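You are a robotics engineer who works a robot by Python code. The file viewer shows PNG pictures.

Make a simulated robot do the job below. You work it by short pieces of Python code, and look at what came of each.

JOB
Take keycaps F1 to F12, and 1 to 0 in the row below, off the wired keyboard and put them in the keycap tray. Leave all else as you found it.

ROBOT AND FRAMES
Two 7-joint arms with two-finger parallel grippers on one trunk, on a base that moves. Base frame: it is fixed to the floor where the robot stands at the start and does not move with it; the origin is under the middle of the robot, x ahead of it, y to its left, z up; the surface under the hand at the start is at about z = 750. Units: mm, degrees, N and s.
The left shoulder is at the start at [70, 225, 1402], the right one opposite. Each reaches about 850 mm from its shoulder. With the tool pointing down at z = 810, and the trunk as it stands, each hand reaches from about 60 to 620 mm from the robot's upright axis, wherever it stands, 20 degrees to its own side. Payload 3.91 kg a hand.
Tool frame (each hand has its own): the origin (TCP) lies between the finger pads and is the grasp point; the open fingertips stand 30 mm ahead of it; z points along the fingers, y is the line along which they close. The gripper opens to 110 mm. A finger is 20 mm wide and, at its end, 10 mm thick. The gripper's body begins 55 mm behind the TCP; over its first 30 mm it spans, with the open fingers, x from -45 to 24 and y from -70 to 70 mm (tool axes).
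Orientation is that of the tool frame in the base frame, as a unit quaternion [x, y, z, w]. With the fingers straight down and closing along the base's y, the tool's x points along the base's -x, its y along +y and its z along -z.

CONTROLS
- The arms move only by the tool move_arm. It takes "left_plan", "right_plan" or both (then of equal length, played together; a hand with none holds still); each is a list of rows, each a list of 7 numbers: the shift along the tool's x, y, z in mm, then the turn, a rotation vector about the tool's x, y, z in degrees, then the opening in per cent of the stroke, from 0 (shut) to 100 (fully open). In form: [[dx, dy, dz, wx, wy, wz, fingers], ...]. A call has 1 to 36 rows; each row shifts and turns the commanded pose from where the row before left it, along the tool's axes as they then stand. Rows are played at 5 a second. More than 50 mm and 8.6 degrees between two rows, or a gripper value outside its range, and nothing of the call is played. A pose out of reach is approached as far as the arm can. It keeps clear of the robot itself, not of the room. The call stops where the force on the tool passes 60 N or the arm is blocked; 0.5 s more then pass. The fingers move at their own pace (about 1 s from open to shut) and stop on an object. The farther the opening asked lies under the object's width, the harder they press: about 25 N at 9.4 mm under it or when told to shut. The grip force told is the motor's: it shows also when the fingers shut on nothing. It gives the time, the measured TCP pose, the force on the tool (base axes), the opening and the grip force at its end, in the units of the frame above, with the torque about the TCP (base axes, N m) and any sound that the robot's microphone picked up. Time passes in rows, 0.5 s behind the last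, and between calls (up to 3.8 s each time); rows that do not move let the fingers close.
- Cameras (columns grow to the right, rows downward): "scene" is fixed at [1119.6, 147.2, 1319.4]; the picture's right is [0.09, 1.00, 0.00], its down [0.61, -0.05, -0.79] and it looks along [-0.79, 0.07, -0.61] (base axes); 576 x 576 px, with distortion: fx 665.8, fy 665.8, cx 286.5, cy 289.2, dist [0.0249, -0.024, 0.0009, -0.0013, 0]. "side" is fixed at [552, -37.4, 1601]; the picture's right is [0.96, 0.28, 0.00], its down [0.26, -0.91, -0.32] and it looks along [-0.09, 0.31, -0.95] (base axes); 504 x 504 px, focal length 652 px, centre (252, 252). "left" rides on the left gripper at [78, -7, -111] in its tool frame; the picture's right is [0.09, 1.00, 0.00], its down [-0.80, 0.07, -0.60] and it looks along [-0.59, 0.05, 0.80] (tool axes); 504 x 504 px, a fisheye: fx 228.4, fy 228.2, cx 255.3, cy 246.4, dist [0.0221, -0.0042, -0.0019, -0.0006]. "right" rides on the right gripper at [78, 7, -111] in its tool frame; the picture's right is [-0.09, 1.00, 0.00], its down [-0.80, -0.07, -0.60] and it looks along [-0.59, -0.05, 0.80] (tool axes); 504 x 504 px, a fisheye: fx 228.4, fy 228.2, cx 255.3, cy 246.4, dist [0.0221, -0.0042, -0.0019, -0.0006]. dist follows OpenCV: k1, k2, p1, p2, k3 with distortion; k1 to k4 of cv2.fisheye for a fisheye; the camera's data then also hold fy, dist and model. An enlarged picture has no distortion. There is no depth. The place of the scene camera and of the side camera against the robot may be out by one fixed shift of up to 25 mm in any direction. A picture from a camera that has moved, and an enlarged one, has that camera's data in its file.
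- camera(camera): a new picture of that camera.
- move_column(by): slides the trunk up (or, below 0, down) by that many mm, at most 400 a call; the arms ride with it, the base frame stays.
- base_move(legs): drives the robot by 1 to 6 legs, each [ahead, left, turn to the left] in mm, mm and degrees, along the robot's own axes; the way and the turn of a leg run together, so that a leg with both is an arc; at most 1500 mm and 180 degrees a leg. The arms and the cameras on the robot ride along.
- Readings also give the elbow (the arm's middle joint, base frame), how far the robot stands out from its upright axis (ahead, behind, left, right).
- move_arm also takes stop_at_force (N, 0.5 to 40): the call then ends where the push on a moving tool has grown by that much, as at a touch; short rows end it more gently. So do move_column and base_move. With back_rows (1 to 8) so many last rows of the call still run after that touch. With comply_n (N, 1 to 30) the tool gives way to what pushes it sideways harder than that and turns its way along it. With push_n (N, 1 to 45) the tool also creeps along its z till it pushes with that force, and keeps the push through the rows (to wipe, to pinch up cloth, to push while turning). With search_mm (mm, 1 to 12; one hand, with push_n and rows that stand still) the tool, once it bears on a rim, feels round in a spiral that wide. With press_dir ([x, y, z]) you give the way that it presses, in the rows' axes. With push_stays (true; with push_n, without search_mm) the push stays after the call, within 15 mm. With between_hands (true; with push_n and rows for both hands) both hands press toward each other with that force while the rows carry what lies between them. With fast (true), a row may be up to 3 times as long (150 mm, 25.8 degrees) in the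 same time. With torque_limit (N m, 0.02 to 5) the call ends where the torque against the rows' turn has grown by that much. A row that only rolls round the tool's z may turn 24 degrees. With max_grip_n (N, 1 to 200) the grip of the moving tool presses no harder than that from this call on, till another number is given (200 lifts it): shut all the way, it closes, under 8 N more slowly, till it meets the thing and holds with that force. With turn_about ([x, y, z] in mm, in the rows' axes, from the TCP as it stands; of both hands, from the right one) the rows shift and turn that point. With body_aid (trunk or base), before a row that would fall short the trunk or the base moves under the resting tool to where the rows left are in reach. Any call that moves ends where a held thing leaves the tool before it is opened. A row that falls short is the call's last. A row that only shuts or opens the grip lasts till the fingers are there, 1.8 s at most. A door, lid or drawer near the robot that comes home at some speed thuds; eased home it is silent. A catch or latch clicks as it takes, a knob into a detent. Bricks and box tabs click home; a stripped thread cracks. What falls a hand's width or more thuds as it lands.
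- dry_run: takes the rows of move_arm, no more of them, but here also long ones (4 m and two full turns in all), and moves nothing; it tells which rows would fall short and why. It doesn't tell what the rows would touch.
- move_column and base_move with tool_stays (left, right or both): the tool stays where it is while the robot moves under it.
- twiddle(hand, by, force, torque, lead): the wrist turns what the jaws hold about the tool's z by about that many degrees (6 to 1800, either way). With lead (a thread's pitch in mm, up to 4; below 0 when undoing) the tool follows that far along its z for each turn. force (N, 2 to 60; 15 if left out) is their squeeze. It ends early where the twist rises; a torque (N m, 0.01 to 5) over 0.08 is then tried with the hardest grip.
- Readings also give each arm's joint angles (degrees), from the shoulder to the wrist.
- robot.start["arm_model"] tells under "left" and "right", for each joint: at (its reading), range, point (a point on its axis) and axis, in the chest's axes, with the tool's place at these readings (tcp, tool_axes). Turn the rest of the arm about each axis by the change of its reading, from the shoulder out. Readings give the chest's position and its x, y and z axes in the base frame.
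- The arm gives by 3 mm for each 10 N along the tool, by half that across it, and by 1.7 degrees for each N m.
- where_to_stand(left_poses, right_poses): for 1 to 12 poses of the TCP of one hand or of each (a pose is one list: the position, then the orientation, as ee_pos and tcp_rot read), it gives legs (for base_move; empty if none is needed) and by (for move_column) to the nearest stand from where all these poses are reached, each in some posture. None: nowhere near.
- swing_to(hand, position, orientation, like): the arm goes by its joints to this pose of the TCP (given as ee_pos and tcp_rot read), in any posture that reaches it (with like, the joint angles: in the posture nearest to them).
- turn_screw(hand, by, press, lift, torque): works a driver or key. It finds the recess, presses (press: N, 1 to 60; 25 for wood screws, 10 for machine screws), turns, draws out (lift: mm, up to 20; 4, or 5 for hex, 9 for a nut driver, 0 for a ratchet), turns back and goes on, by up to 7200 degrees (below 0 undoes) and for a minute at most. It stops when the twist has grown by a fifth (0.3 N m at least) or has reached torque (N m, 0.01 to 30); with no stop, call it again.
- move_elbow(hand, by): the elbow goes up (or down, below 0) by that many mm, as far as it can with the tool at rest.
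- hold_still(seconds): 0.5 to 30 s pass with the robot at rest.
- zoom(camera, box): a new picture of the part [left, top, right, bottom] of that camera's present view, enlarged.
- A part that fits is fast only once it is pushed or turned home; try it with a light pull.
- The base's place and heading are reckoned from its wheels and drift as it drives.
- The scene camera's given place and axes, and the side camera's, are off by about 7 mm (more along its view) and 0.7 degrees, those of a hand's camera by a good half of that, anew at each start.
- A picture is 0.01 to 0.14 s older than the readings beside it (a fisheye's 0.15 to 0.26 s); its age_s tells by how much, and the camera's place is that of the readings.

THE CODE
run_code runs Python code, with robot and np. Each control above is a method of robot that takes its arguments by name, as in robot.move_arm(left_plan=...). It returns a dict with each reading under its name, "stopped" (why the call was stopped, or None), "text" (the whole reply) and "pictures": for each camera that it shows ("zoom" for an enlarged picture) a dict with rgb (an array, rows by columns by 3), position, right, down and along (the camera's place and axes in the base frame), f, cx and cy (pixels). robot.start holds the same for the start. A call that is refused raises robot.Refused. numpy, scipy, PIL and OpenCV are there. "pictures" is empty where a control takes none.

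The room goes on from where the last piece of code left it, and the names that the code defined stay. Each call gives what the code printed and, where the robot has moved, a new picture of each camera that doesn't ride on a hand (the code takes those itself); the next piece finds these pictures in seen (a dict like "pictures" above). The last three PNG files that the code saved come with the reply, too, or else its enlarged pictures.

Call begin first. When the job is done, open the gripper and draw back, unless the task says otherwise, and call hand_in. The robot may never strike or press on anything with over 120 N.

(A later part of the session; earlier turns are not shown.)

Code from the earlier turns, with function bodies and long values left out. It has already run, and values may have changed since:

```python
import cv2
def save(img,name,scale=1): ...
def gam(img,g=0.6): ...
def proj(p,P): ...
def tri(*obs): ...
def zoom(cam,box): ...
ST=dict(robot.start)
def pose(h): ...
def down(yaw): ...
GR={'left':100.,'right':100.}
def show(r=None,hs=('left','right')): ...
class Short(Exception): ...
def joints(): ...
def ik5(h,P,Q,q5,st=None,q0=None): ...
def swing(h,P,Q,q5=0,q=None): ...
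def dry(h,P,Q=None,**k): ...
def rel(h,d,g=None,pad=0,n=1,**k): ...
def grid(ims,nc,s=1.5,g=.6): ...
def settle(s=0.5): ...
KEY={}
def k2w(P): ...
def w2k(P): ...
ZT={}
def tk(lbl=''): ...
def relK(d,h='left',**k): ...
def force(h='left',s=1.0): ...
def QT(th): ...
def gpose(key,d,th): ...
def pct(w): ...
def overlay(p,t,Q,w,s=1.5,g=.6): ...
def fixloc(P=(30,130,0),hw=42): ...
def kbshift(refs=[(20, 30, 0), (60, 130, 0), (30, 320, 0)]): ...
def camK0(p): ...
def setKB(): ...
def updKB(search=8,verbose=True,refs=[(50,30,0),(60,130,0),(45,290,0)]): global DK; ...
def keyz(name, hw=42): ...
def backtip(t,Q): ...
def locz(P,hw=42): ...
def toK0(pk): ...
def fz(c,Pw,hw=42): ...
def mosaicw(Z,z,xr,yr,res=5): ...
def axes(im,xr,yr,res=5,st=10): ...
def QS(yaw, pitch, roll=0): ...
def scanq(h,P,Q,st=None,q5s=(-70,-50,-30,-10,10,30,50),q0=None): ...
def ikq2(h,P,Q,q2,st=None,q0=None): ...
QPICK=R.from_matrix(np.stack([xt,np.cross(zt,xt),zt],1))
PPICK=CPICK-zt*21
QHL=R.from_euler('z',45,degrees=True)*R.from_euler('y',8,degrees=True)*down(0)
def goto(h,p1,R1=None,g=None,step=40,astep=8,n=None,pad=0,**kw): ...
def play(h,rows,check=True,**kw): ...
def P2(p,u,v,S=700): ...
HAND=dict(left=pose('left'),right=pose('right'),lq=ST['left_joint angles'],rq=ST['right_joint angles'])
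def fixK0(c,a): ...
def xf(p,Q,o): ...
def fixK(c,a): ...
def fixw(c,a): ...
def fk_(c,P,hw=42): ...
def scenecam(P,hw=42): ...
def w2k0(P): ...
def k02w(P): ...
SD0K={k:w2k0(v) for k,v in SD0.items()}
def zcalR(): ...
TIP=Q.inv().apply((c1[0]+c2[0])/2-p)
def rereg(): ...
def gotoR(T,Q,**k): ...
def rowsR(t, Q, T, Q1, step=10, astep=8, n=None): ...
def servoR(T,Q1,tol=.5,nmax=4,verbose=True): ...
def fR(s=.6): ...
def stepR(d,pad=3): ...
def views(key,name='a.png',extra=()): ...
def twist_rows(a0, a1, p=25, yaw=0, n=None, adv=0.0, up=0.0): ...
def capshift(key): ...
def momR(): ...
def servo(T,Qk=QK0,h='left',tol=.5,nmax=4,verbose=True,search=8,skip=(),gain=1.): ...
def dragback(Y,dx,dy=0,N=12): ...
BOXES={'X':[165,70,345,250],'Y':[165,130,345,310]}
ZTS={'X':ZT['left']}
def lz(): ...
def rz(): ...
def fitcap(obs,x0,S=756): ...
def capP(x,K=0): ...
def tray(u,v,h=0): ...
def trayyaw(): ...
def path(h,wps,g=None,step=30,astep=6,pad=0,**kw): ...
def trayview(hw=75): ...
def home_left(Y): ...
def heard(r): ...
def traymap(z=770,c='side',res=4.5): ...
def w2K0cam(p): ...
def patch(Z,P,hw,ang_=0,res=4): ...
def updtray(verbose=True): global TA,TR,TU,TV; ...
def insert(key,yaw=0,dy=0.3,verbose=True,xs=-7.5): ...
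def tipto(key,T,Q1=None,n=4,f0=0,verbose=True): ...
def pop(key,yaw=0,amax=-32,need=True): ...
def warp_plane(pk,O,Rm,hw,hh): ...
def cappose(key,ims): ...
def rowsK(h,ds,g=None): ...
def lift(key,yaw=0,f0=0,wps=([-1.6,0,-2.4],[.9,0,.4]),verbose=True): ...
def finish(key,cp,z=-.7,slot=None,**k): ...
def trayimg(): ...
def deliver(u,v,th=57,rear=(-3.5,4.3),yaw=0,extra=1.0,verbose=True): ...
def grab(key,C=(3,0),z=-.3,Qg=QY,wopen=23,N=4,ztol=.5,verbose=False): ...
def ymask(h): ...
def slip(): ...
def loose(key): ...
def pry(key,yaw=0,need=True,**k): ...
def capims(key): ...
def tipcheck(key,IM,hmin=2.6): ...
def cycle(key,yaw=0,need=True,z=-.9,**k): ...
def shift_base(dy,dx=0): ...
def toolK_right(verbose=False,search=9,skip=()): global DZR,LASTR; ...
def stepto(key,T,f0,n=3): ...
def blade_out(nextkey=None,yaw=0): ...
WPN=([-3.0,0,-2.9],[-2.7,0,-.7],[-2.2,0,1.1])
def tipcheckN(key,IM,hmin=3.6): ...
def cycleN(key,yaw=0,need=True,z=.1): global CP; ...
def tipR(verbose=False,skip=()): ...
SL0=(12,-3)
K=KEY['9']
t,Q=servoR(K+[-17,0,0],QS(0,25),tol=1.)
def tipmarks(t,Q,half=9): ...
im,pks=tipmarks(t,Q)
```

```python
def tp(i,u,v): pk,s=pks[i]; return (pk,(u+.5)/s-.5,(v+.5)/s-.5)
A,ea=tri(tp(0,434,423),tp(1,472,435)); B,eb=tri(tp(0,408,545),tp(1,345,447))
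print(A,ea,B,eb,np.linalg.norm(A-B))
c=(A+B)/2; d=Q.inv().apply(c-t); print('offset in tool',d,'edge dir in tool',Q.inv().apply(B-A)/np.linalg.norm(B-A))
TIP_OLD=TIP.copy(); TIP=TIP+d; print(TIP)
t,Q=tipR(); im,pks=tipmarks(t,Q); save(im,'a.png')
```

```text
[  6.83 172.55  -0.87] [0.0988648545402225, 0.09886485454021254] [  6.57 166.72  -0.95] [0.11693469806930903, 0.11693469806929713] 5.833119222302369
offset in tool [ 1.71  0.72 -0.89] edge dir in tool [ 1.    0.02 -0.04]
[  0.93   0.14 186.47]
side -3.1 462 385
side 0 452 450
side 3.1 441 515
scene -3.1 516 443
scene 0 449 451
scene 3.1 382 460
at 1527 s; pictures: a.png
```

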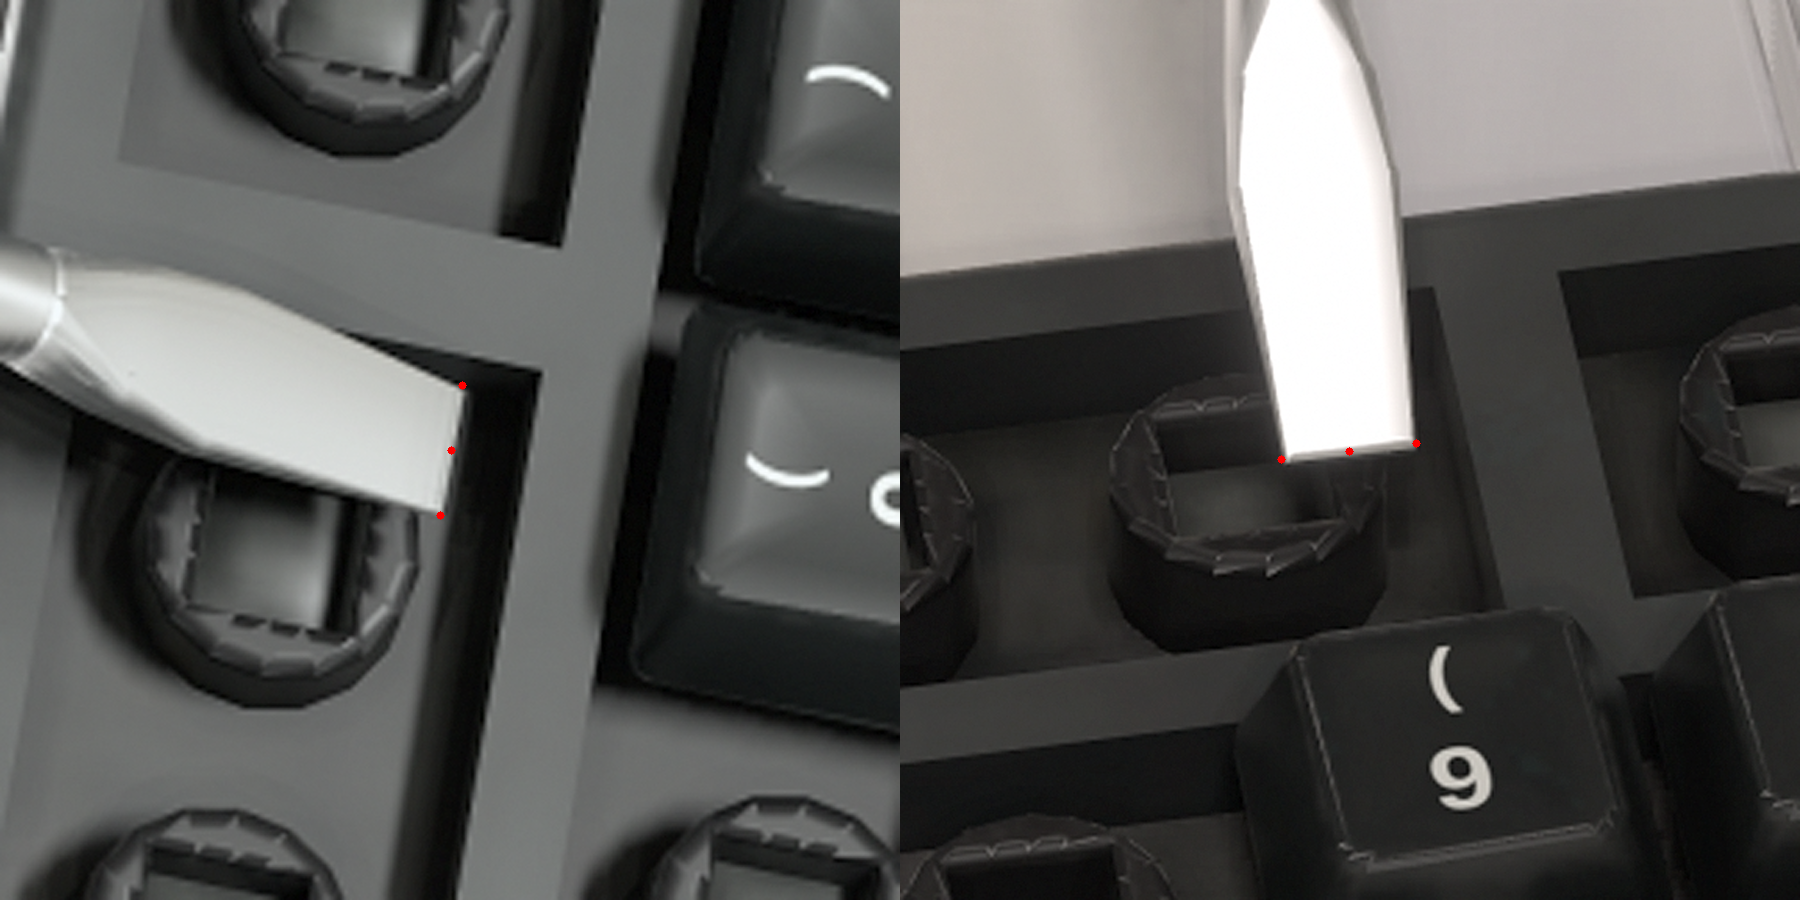

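```python
key='9'
t,Q,f0=insert(key,xs=-7.1)
views(key,'b.png')
ok=pop(key); updKB(); print(ok,capshift(key),slip(),tipR(skip=(key,))[0]-KEY[key])
views(key)
```

```text
rest [-11.66  -0.45  -7.47] [0.22 0.22 1.38]
  in   [-6.75  0.15 -8.59] [ 0.48 -0.18  1.56]
  !! heard: pop
kb: n 33 res 0.02 step [-0.    0.01 -0.  ] total [4.67 4.74 1.07]
True (array([ 0.57,  0.28, -0.17]), 0.02) (8.9, -2.9, 6) [-6.45  1.71 -8.78]
at 1541 s; pictures: scene, side, b.png, a.png
```

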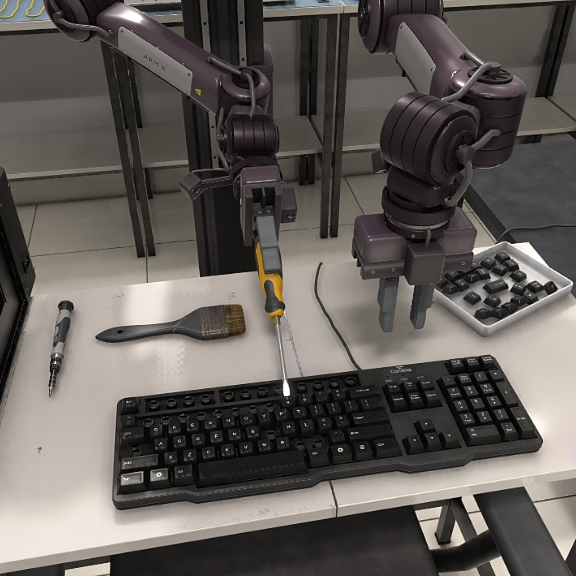

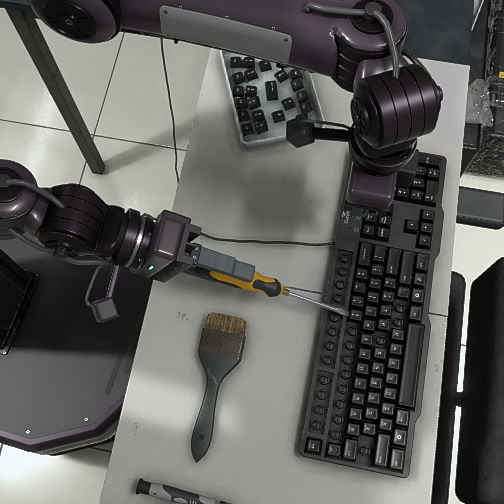

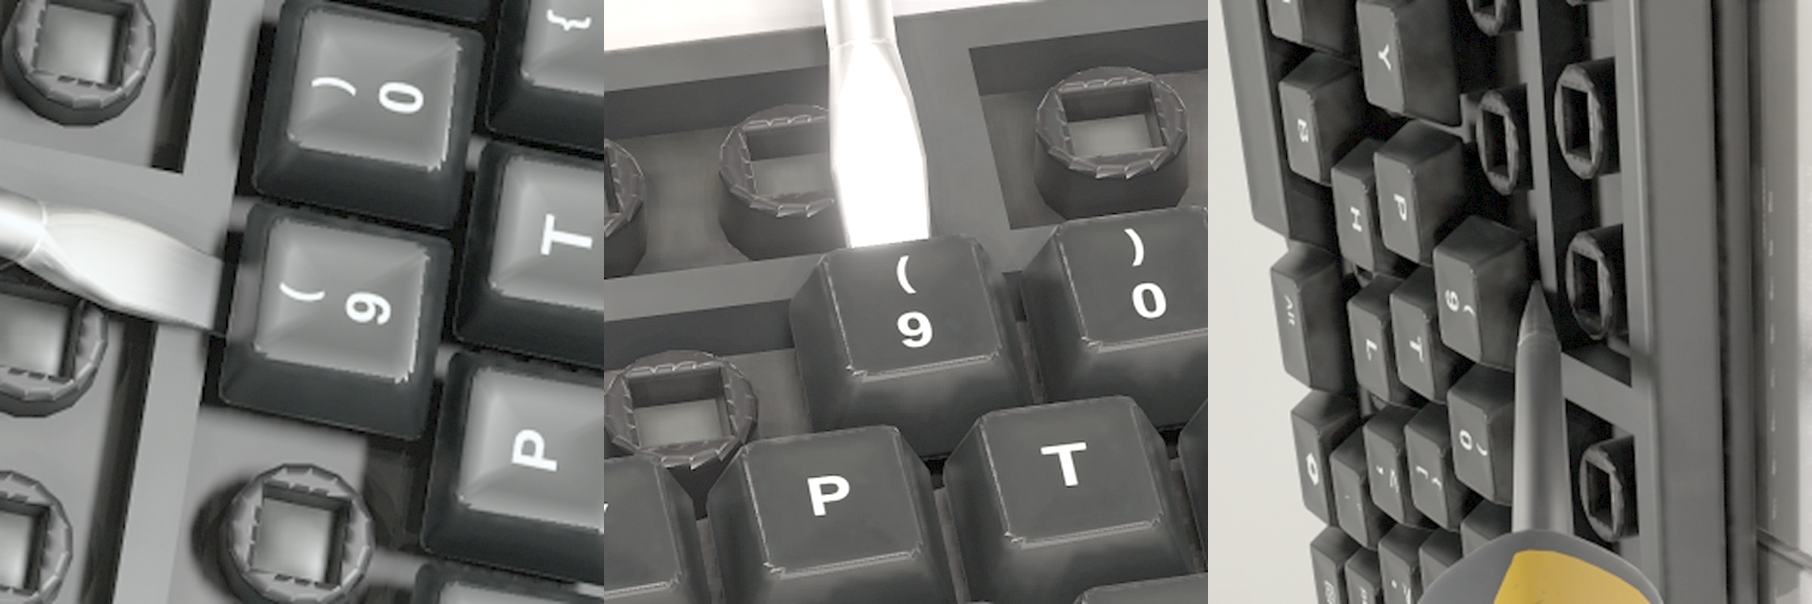

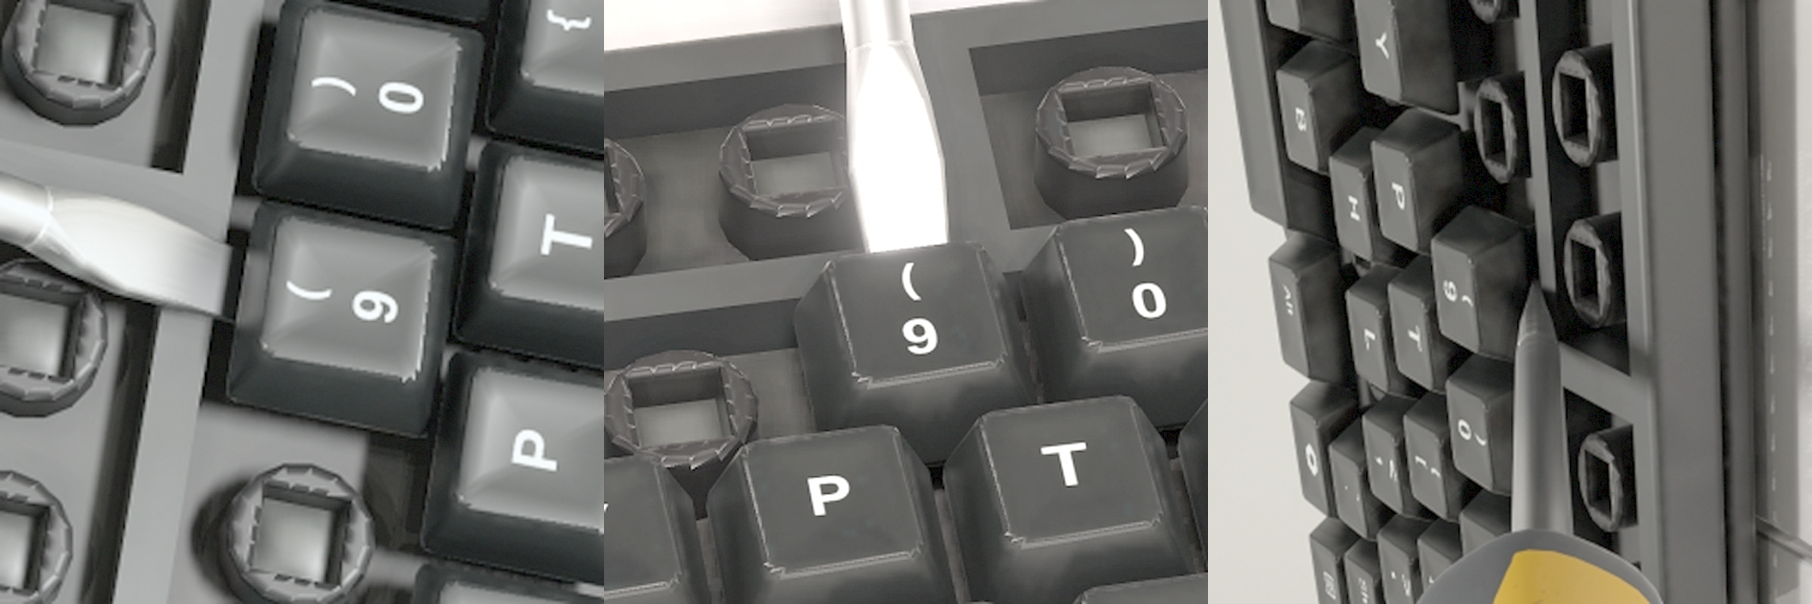

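```python
relK([0,-1.2,0],h='right',n=2,pad=2)
lift(key,0,f0,wps=WPN)
cp,IM=tipcheckN(key,capims(key))
IM2=finish(key,cp,z=.1); updKB()
save(grid([IM[1],IM2[1],trayimg()],3,1.0,.6),'a.png')
print(trayyaw(),slip())
```

```text
lift [[-7.7, -0.0, -8.3], [-5.4, -0.1, -9.2], [-2.4, -0.6, -4.3], [-2.7, -0.1, -3.2], [-3.0, 0.3, -1.7], [-2.1, -0.3, 0.8]]
kb: n 32 res 0.01 step [-0.   -0.01  0.  ] total [4.67 4.73 1.07]
  cap {'score': 0.95, 'err': 0.02, 'th': 45, 'roll': 0, 'c': array([6.6, 0.2, 3. ]), 'bm': array([-4.4, -8.7,  4.1]), 'bp': array([-4.4,  9.1,  4.1]), 'f': array([ 8.1,  0.2, -8.4])}
  grab at [0.54 0.17 0.44] w 17.4 g 3.9 F [0.26, 0.12, 0.08]
  lifted w 17.4 g 4.2
  at tray [78.   82.36] err [-0.93 -0.34 -0.6 ] [-0.5, 0.6, 1.9] 17.4
  tray [-1.89  5.05 -2.25] res 0.5 {'J': 0.86, 'Caps': 0.95, 'I': 0.85, '3': 0.87}
kb: n 32 res 0.01 step [-0.05  0.27 -0.02] total [4.62 5.   1.05]
27.882377455066532 (8.0, -2.5, 7)
at 1579 s; pictures: scene, side, a.png
```

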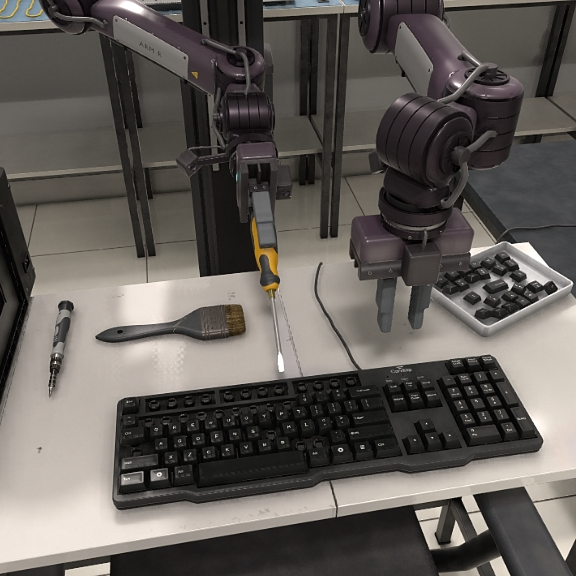

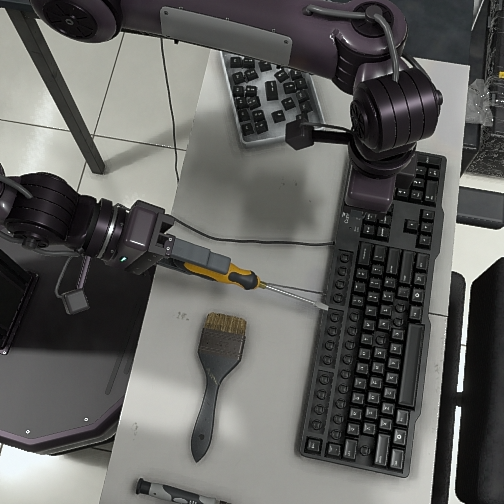

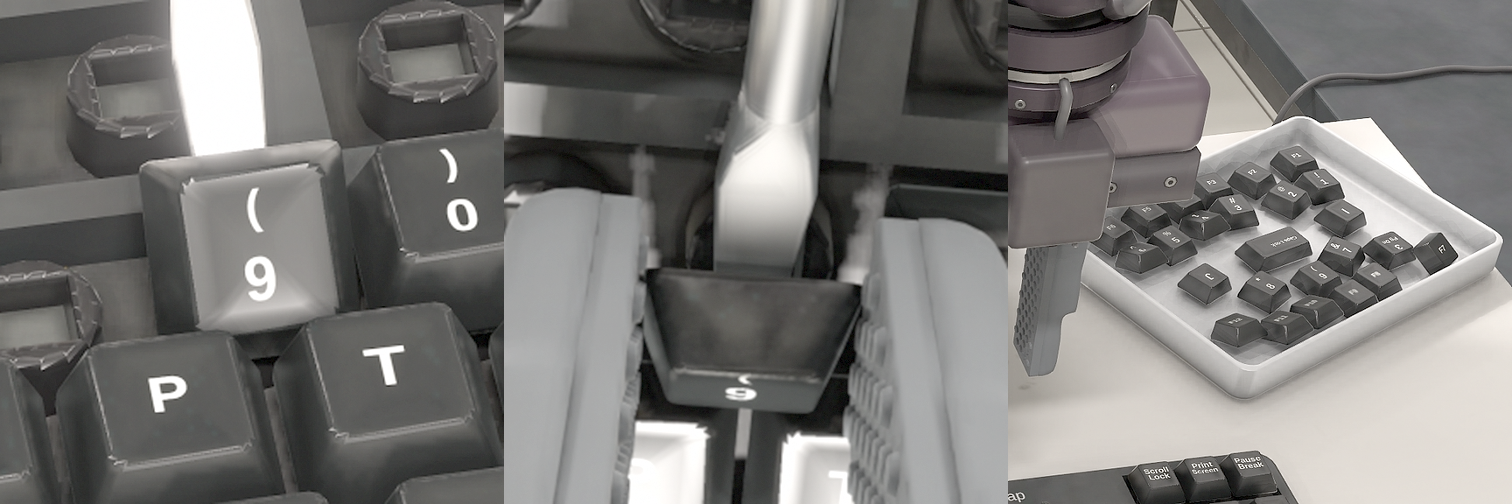

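```python
for yw in (-90,90):
    print(yw,dry('left',tray(149.8,66,12.4+30),down(trayyaw()+yw))[:300])
key='0'; SL0=(8,-2.5)
t,Q,f0=insert(key,xs=-7.1)
ok=pop(key); updKB(); print(ok,capshift(key),slip(),tipR(skip=(key,))[0]-KEY[key])
views(key)
```

```text
-90 every row is in reach
90 every row is in reach
  rest [-12.16  -0.11  -7.75] [-0.   -0.42  0.93]
  in   [-7.47 -0.65 -8.52] [-0.08 -0.06  2.19]
  !! heard: pop
kb: n 32 res 0.02 step [ 0.01 -0.    0.01] total [4.62 5.   1.06]
True (array([ 0.54,  0.09, -0.19]), 0.02) (5.6, -2.7, 9) [-8.1  -0.61 -8.44]
at 1588 s; pictures: scene, side, a.png
```

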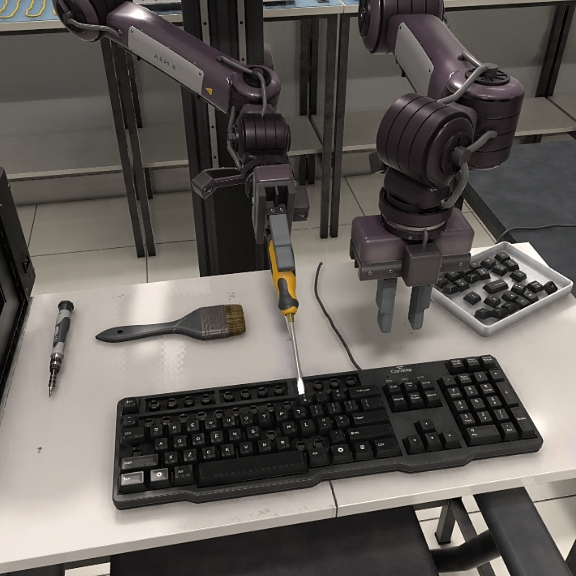

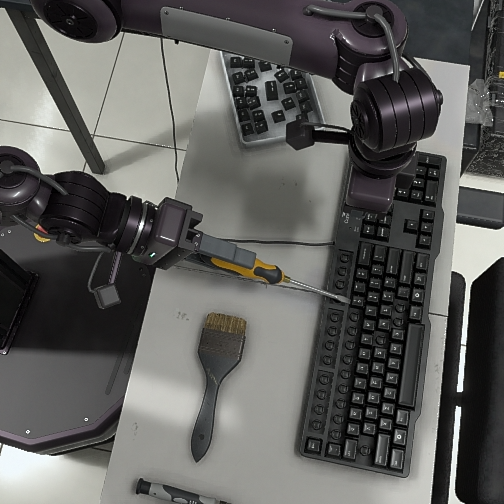

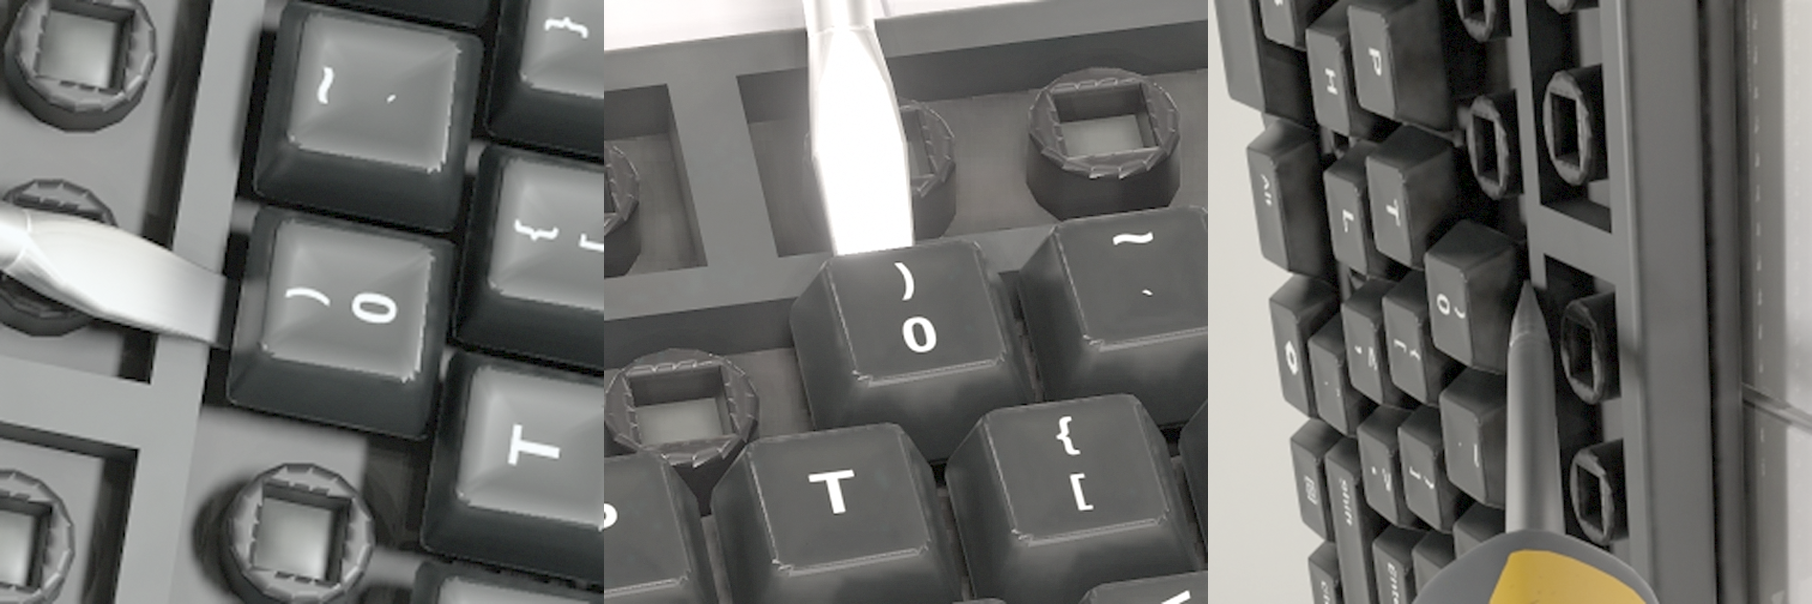

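```python
lift(key,0,f0,wps=WPN[:2]+([-2.1,0,1.6],))
cp,IM=tipcheckN(key,capims(key),hmin=4.2)
SLOTS=[(152,66,-90)]
IM2=finish(key,cp,z=.4); updKB()
save(grid([IM[1],IM2[1],trayimg()],3,1.0,.6),'a.png')
```

```text
lift [[-8.1, -0.6, -8.5], [-6.8, -1.3, -8.9], [-3.9, 0.0, -5.9], [-2.9, 0.3, -1.9], [-2.6, -1.1, -0.9], [-2.6, 0.6, 1.4]]
kb: n 32 res 0.02 step [-0.  0. -0.] total [4.62 5.   1.06]
  cap {'score': 0.97, 'err': 0.05, 'th': 48, 'roll': 0, 'c': array([6.8, 0.4, 3.1]), 'bm': array([-4.2, -8.5,  4.8]), 'bp': array([-4.2,  9.3,  4.8]), 'f': array([ 7.7,  0.4, -8.4])}
  !! stopped in row 3 (left hand): the held thing left the tool; the commanded pose is now the measured one
  grab at [1.18 0.5  0.39] w 17.2 g 5.4 F [-0.4, -0.03, -0.11]
  lifted w 17.2 g 4.8
  at tray [149.53  66.  ] err [ 0.37 -0.51 -2.4 ] [0.0, 0.0, -0.2] 17.2
  tray [-1.88  5.13 -2.22] res 0.6 {'J': 0.86, 'Caps': 0.95, 'I': 0.85, '3': 0.87}
kb: n 32 res 0.01 step [0.03 0.   0.  ] total [4.65 5.   1.06]
at 1627 s; pictures: scene, side, a.png
```

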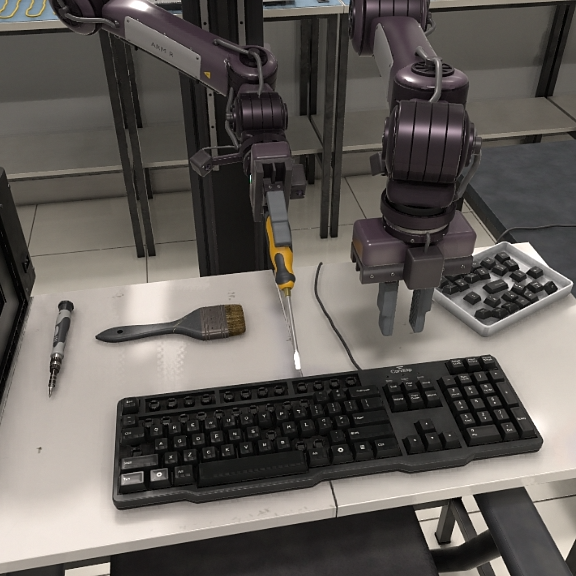

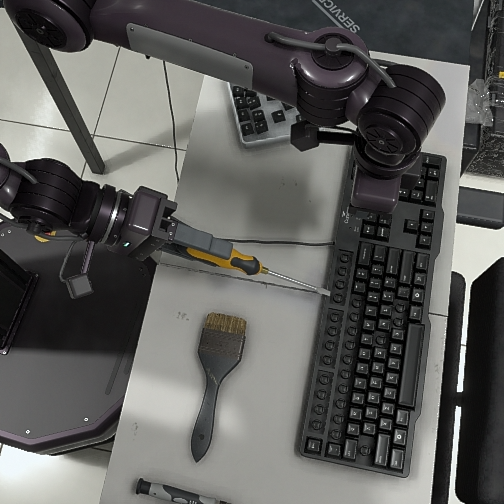

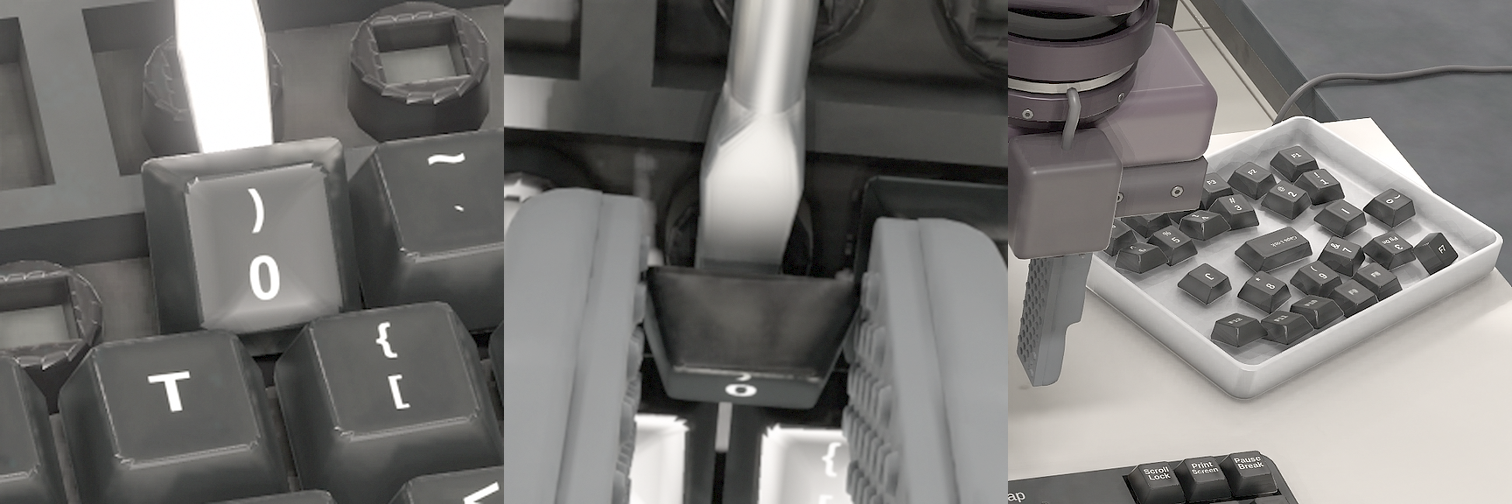

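```python
print(HAND); print(SD0K); print([k02w(np.array(p)) for p in SD0K] if not isinstance(SD0K,dict) else {k:k02w(np.array(v)) for k,v in SD0K.items()})
print(PPICK,QPICK.as_quat(),QHL.as_quat())
joints(); print(pose('right')[0],pose('left')[0],ST['robot x, y, heading'],GR)
print(robot.start['pictures'].keys())
```

```text
{'left': (array([562.4, 252.6, 890.3]), Rotation.from_matrix(array([[-0.7 , -0.71, -0.1 ],
                            [-0.7 ,  0.71, -0.1 ],
                            [ 0.14,  0.  , -0.99]]))), 'right': (array([523.6, 214.4, 875.8]), Rotation.from_matrix(array([[ 0.71, -0.1 ,  0.7 ],
                            [-0.71, -0.1 ,  0.7 ],
                            [ 0.  , -0.99, -0.14]]))), 'lq': [13.4, -8.0, -3.1, 82.8, -4.6, -101.8, 55.0], 'rq': [-0.6, 10.5, -44.3, 77.8, -1.5, 12.4, -83.6]}
{'tip': array([-70.49, 206.21, -18.2 ]), 'end': array([-47.86, 425.26,  -8.2 ])}
{'tip': array([539.34, 192.23, 756.6 ]), 'end': array([549.91, 412.19, 766.6 ])}
[541.32 321.79 783.48] [ 0.72  0.69  0.02 -0.02] [-0.38  0.92 -0.03 -0.06]
  left [19.0, -1.6, -3.2, 74.2, -11.0, -93.3, 19.4] elbow [244.8, 333.3, 1064.3]
  right [-16.5, -1.8, -57.2, 83.3, 52.5, -4.0, -87.7] elbow [56.8, -78.5, 1053.3]
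[434.6 175.1 859.7] [607.  294.9 872.8] [58.1, 120.0, -0.4] {'left': 21.428571428571427, 'right': 0.0}
dict_keys(['scene', 'right', 'left', 'side'])
at 1627 s; pictures: none, as the robot has not moved
```

```python
PL,QL=HAND['left']; PR,QR=HAND['right']
upL=-QL.apply([0,0,1])
p,Q=pose('left')
path('left',[(p+[0,0,80],Q),(PL+80*upL,QL)],g=pct(56),pad=2,max_grip_n=200)
joints()
p,Q=pose('right')
path('right',[(p+[0,0,25],Q)],pad=0)
p,Q=pose('right')
print(dry('right',PR,QR,step=15,astep=4))
```

```text
!! left hand out of reach, approached as far as the arm can: row 5 (row 5: the arm would meet the robot's body; short by 4.0 mm and 3.0 degrees)
t 1629.2 stopped None
  left [597.9 286.9 957.8] z [-0.028, -0.015, -0.999] x [-0.972, -0.234, 0.031] F [-0.3  0.1  0.2] w 54.8 g 0.2
  right [435.  174.8 859.5] z [0.907, 0.07, -0.416] x [0.076, -0.997, -0.001] F [-0.3 -0.2 -1.1] w 29.8 g 25.0
Traceback (most recent call last):
  File "code126", line 4, in <module>
    path('left',[(p+[0,0,80],Q),(PL+80*upL,QL)],g=pct(56),pad=2,max_grip_n=200)
    ~~~~^^^^^^^^^^^^^^^^^^^^^^^^^^^^^^^^^^^^^^^^^^^^^^^^^^^^^^^^^^^^^^^^^^^^^^^
  File "code70", line 10, in path
    for i in range(0,len(rows),36): r=play(h,rows[i:i+36],**kw)
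                                      ~~~~^^^^^^^^^^^^^^^^^^^^^
  File "code45", line 16, in play
    show(); raise Short(str(r['stopped']))
            ^^^^^^^^^^^^^^^^^^^^^^^^^^^^^^
Short: None
at 1629 s; pictures: scene, side
```

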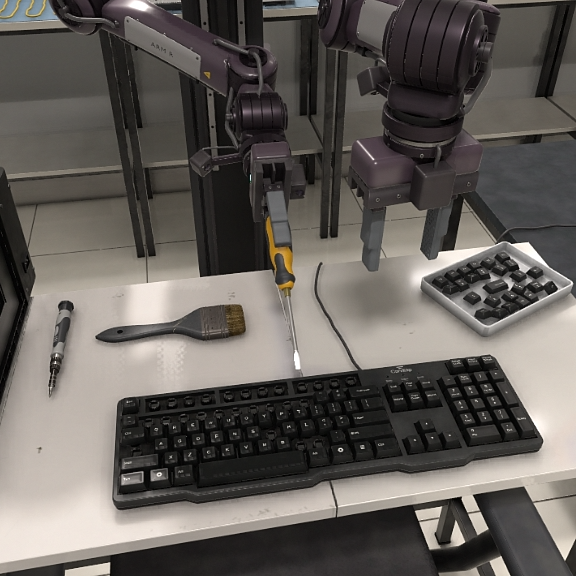

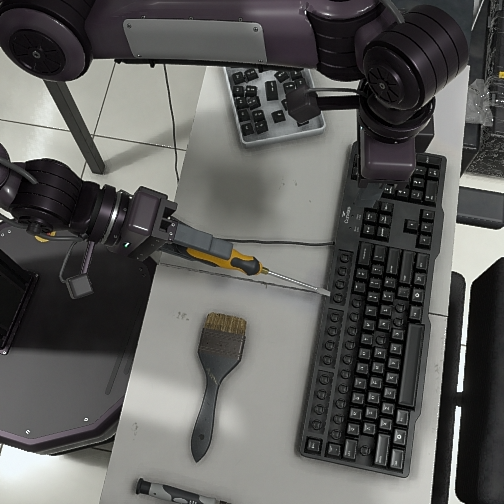

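```python
q,c,e=ik5('left',PL+35*upL,QL,-4.6,q0=HAND['lq']); print(q,c,e)
swing('left',PL+35*upL,QL,q=q); joints(); print(pose('left')[0], ST['left_gripper_width'])
p,Q=pose('right')
path('right',[(p+[0,0,15],Q)],pad=0)
print(dry('right',PR-[0,0,10],QR,step=15,astep=4))
```

```text
[  15.1    -7.98   -1.62   86.06   -4.6  -106.76   53.87] 1.4091125299343136e-26 [ 228.85  298.92 1060.87]
  left [15.0, -8.0, -2.0, 86.3, -4.7, -106.8, 54.3] elbow [226.5, 299.7, 1062.4]
  right [-16.4, -1.8, -57.2, 83.1, 52.4, -4.0, -87.6] elbow [56.7, -80.2, 1052.1]
[566.5 255.4 923.4] 54.8
every row is in reach
at 1631 s; pictures: scene, side
```

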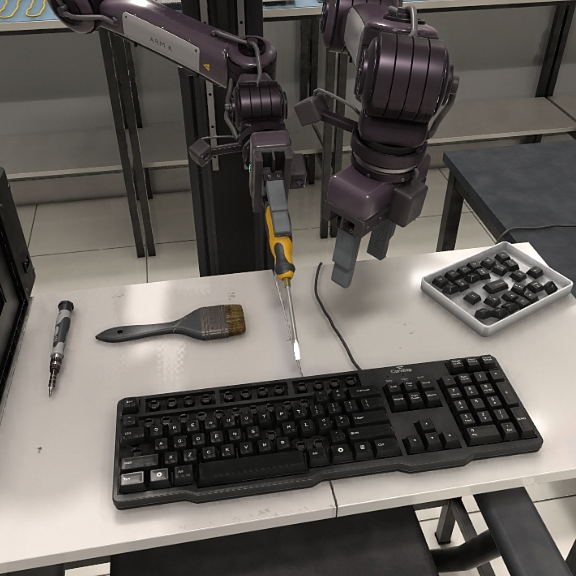

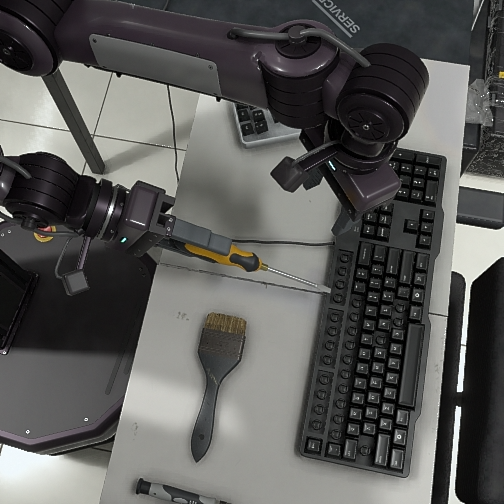

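```python
path('right',[(PR-[0,0,10],QR)],step=15,astep=4,pad=2)
path('right',[(PR,QR)],step=5,astep=4,pad=3)
joints(); show()
Pm=w2k(PL-[0,0,21]) if 'w2k' in globals() else None
zl=robot.camera(camera='left')['pictures']['left']
save(grid([fk_('scene',Pm,70),fk_('side',Pm,70),zoom('left',[175,130,335,290])],3,1.1,.7),'a.png')
```

```text
left [14.8, -8.0, -1.9, 86.7, -4.9, -107.0, 54.2] elbow [223.6, 294.4, 1060.3]
  right [7.5, 14.8, -59.2, 76.1, 11.4, 11.7, -71.8] elbow [174.5, -169.4, 1054.4]
t 1636.1 stopped None
  left [565.8 255.4 924.8] z [-0.1, -0.093, -0.991] x [-0.703, -0.698, 0.136] F [-0.5 -0.5  0.3] w 54.8 g 0.0
  right [522.9 215.1 875. ] z [0.697, 0.704, -0.136] x [0.71, -0.704, -0.0] F [ 0.4 -0.5 -0.6] w 29.8 g 24.9
at 1636 s; pictures: scene, side, a.png
```

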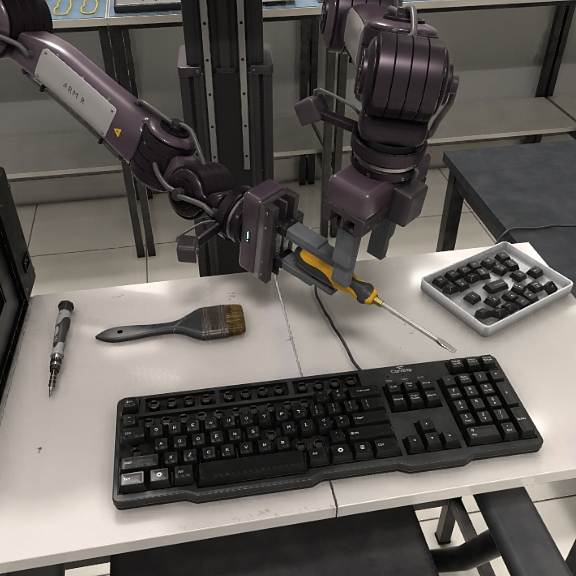

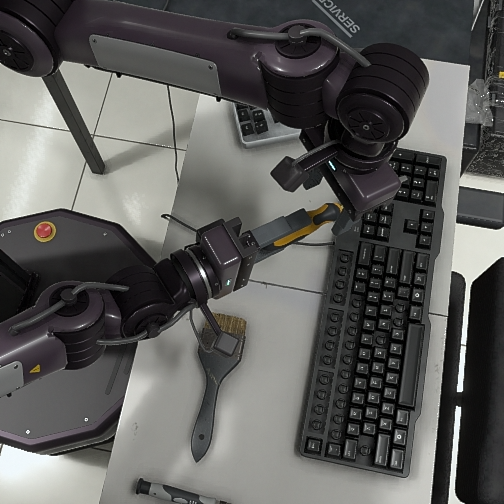

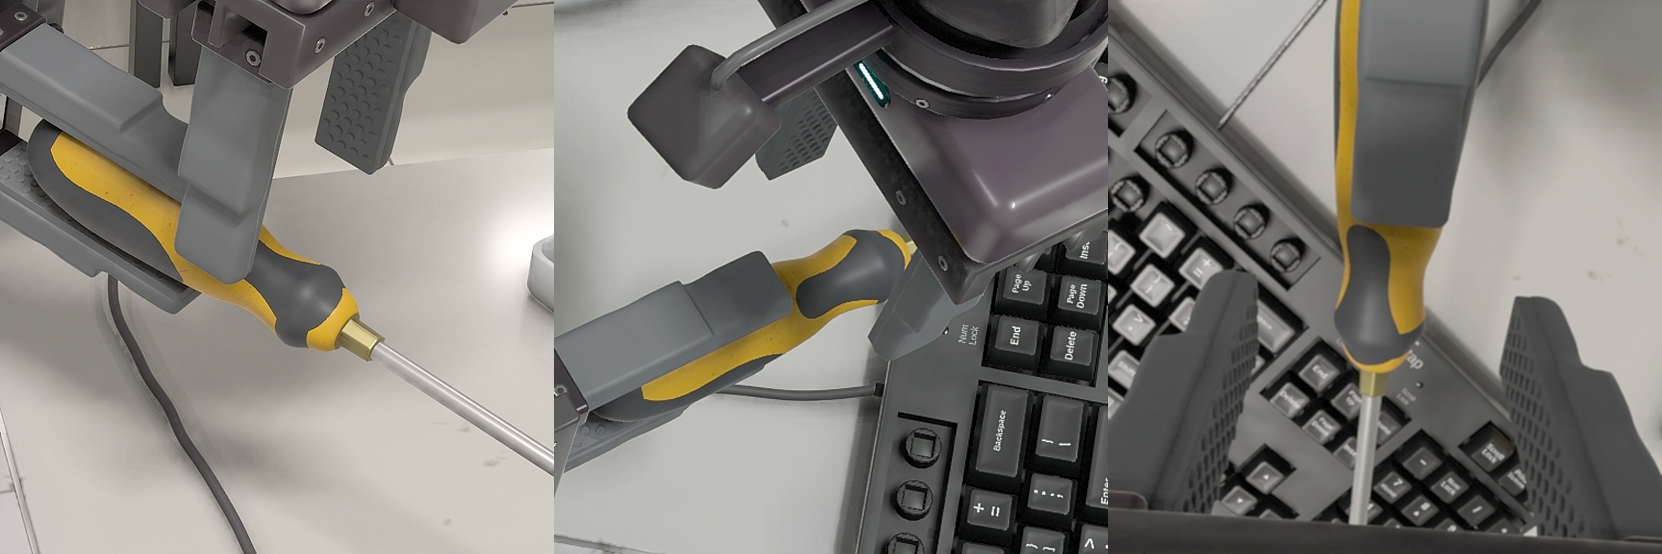

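```python
path('left',[(PL,QL)],step=7,pad=3); show()
save(grid([fk_('scene',Pm,60),fk_('side',Pm,60),zoom('left',[195,140,315,260])],3,1.1,.7),'a.png')
```

```text
t 1638.6 stopped None
  left [563.4 253.9 891.1] z [-0.102, -0.103, -0.989] x [-0.698, -0.702, 0.145] F [1.7 1.6 0.3] w 54.8 g 0.0
  right [522.8 215.2 875.1] z [0.697, 0.704, -0.136] x [0.71, -0.704, -0.0] F [-0.2 -0.7 -0.7] w 29.8 g 24.8
at 1639 s; pictures: scene, side, a.png
```

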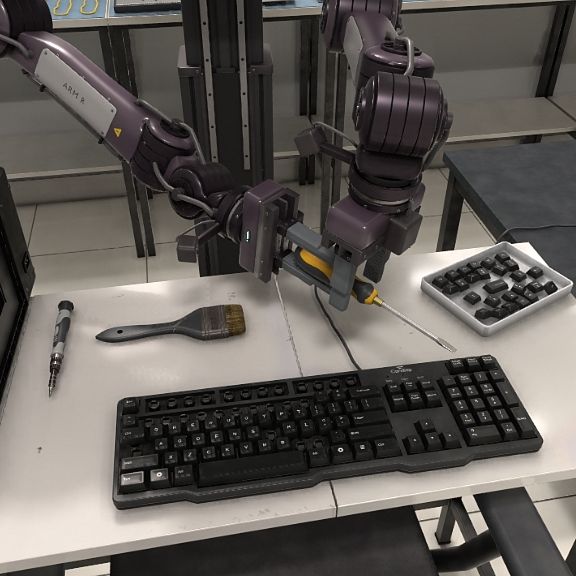

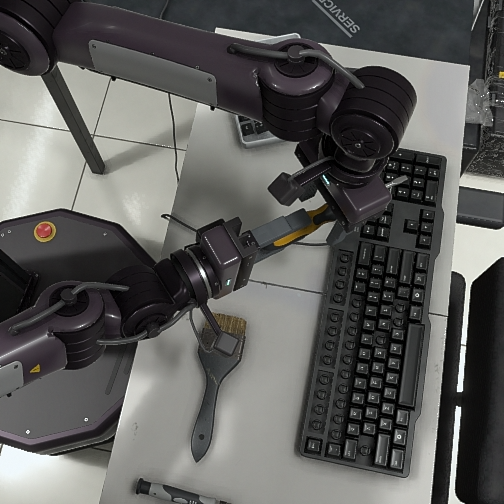

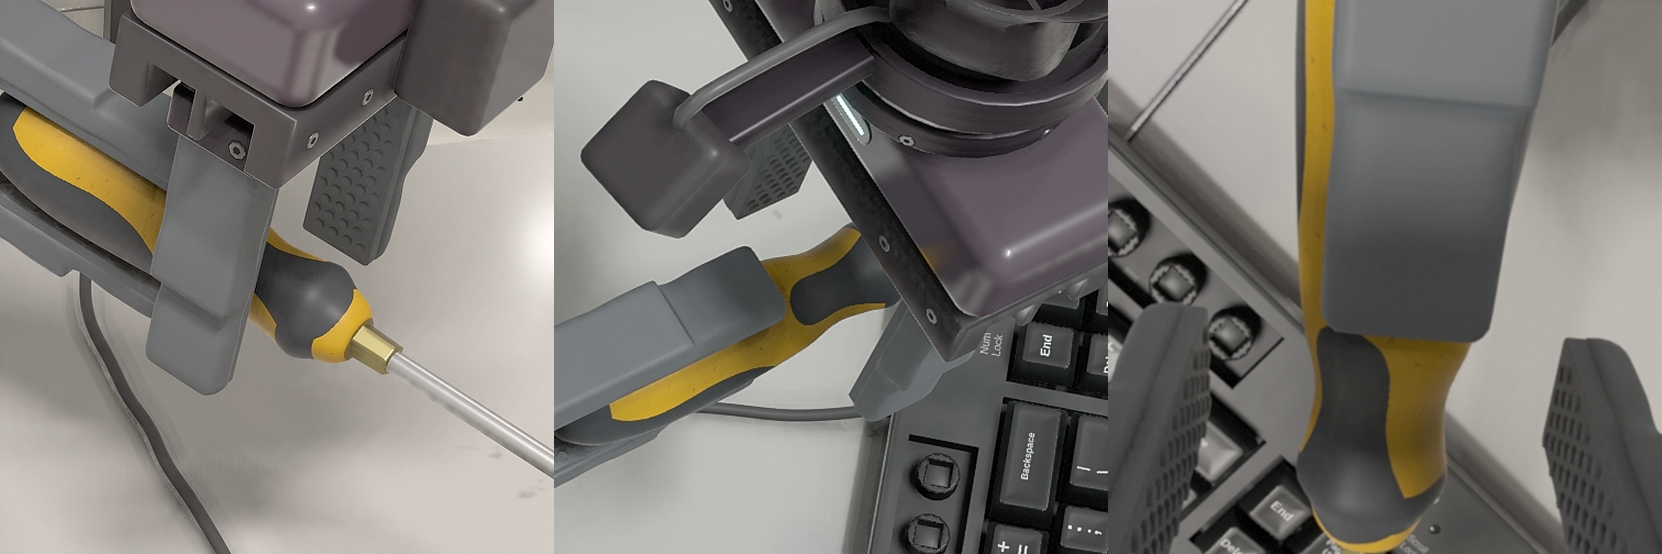

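```python
rel('left',-3.3*upL,n=2,pad=2); r=settle(1); print(r['left_mean force'],r['right_mean force'])
rel('left',[0,0,0],g=pct(30),pad=4,max_grip_n=200)
rel('left',[0,0,0],g=0,pad=6,max_grip_n=200); r=settle(1); print(r['left_mean force'],r['right_mean force']); show()
save(grid([fk_('scene',Pm,60),zoom('left',[195,140,315,260])],2,1.2,.7),'a.png')
```

```text
[-0.09, -0.12, -0.16] [-0.08, 0.5, -0.74]
[1.1, -0.66, 0.3] [-0.86, 0.82, -0.72]
t 1645.3 stopped None
  left [562.5 253.  888.7] z [-0.097, -0.105, -0.99] x [-0.698, -0.702, 0.143] F [ 1.4 -0.3  0. ] w 25.6 g 25.5
  right [522.7 215.3 875.1] z [0.695, 0.706, -0.136] x [0.712, -0.702, -0.001] F [-0.5  0.7 -0.1] w 29.8 g 24.7
at 1645 s; pictures: scene, side, a.png
```

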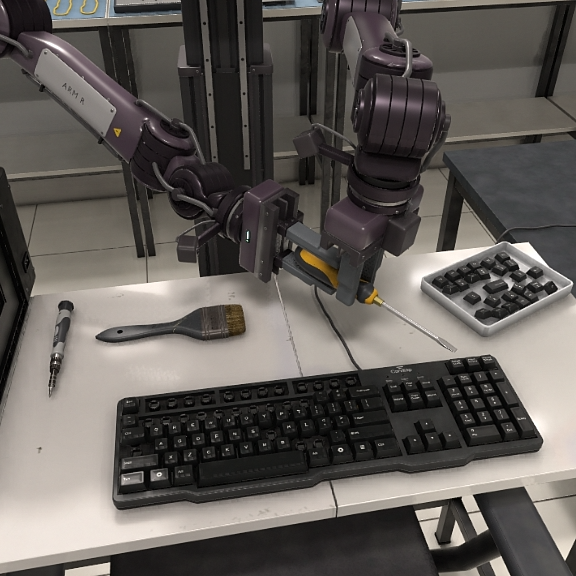

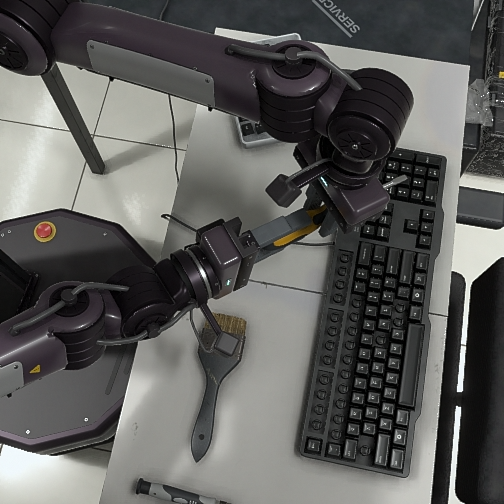

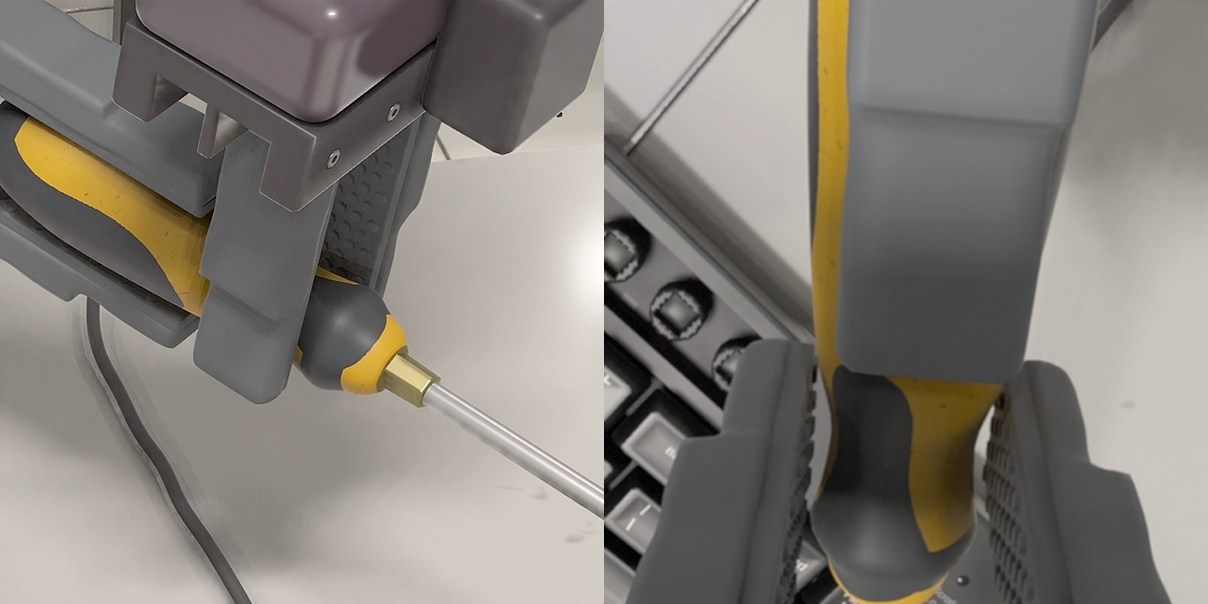

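```python
rel('right',[0,0,0],g=pct(56),pad=6); r=settle(1); print(r['left_mean force'],r['right_mean force'],ST['left_gripper_width'])
I0=fk_('scene',Pm,110)
p,Q=pose('right'); ax=Q.apply([0,0,1])
print(dry('right',p-115*ax,Q,step=15))
path('right',[(p-115*ax,Q)],step=15,pad=2); show(); joints()
save(grid([I0,fk_('scene',Pm,110)],2,1.2,.7),'a.png')
```

```text
[-0.26, 0.24, -0.02] [-0.1, 0.04, 0.36] 25.6
every row is in reach
t 1650.7 stopped None
  left [562.1 251.5 887.6] z [-0.094, -0.102, -0.99] x [-0.699, -0.702, 0.138] F [0.2 0.  1.5] w 25.6 g 24.8
  right [441.4 134.1 893.1] z [0.701, 0.7, -0.137] x [0.707, -0.707, -0.001] F [-0.7 -0.3  0.4] w 55.2 g 0.1
  left [13.2, -7.8, -1.7, 82.6, -4.5, -101.0, 53.9] elbow [219.1, 297.7, 1060.0]
  right [-5.3, 32.4, -58.4, 95.9, 16.1, 12.9, -71.9] elbow [115.2, -254.7, 1079.9]
at 1651 s; pictures: scene, side, a.png
```

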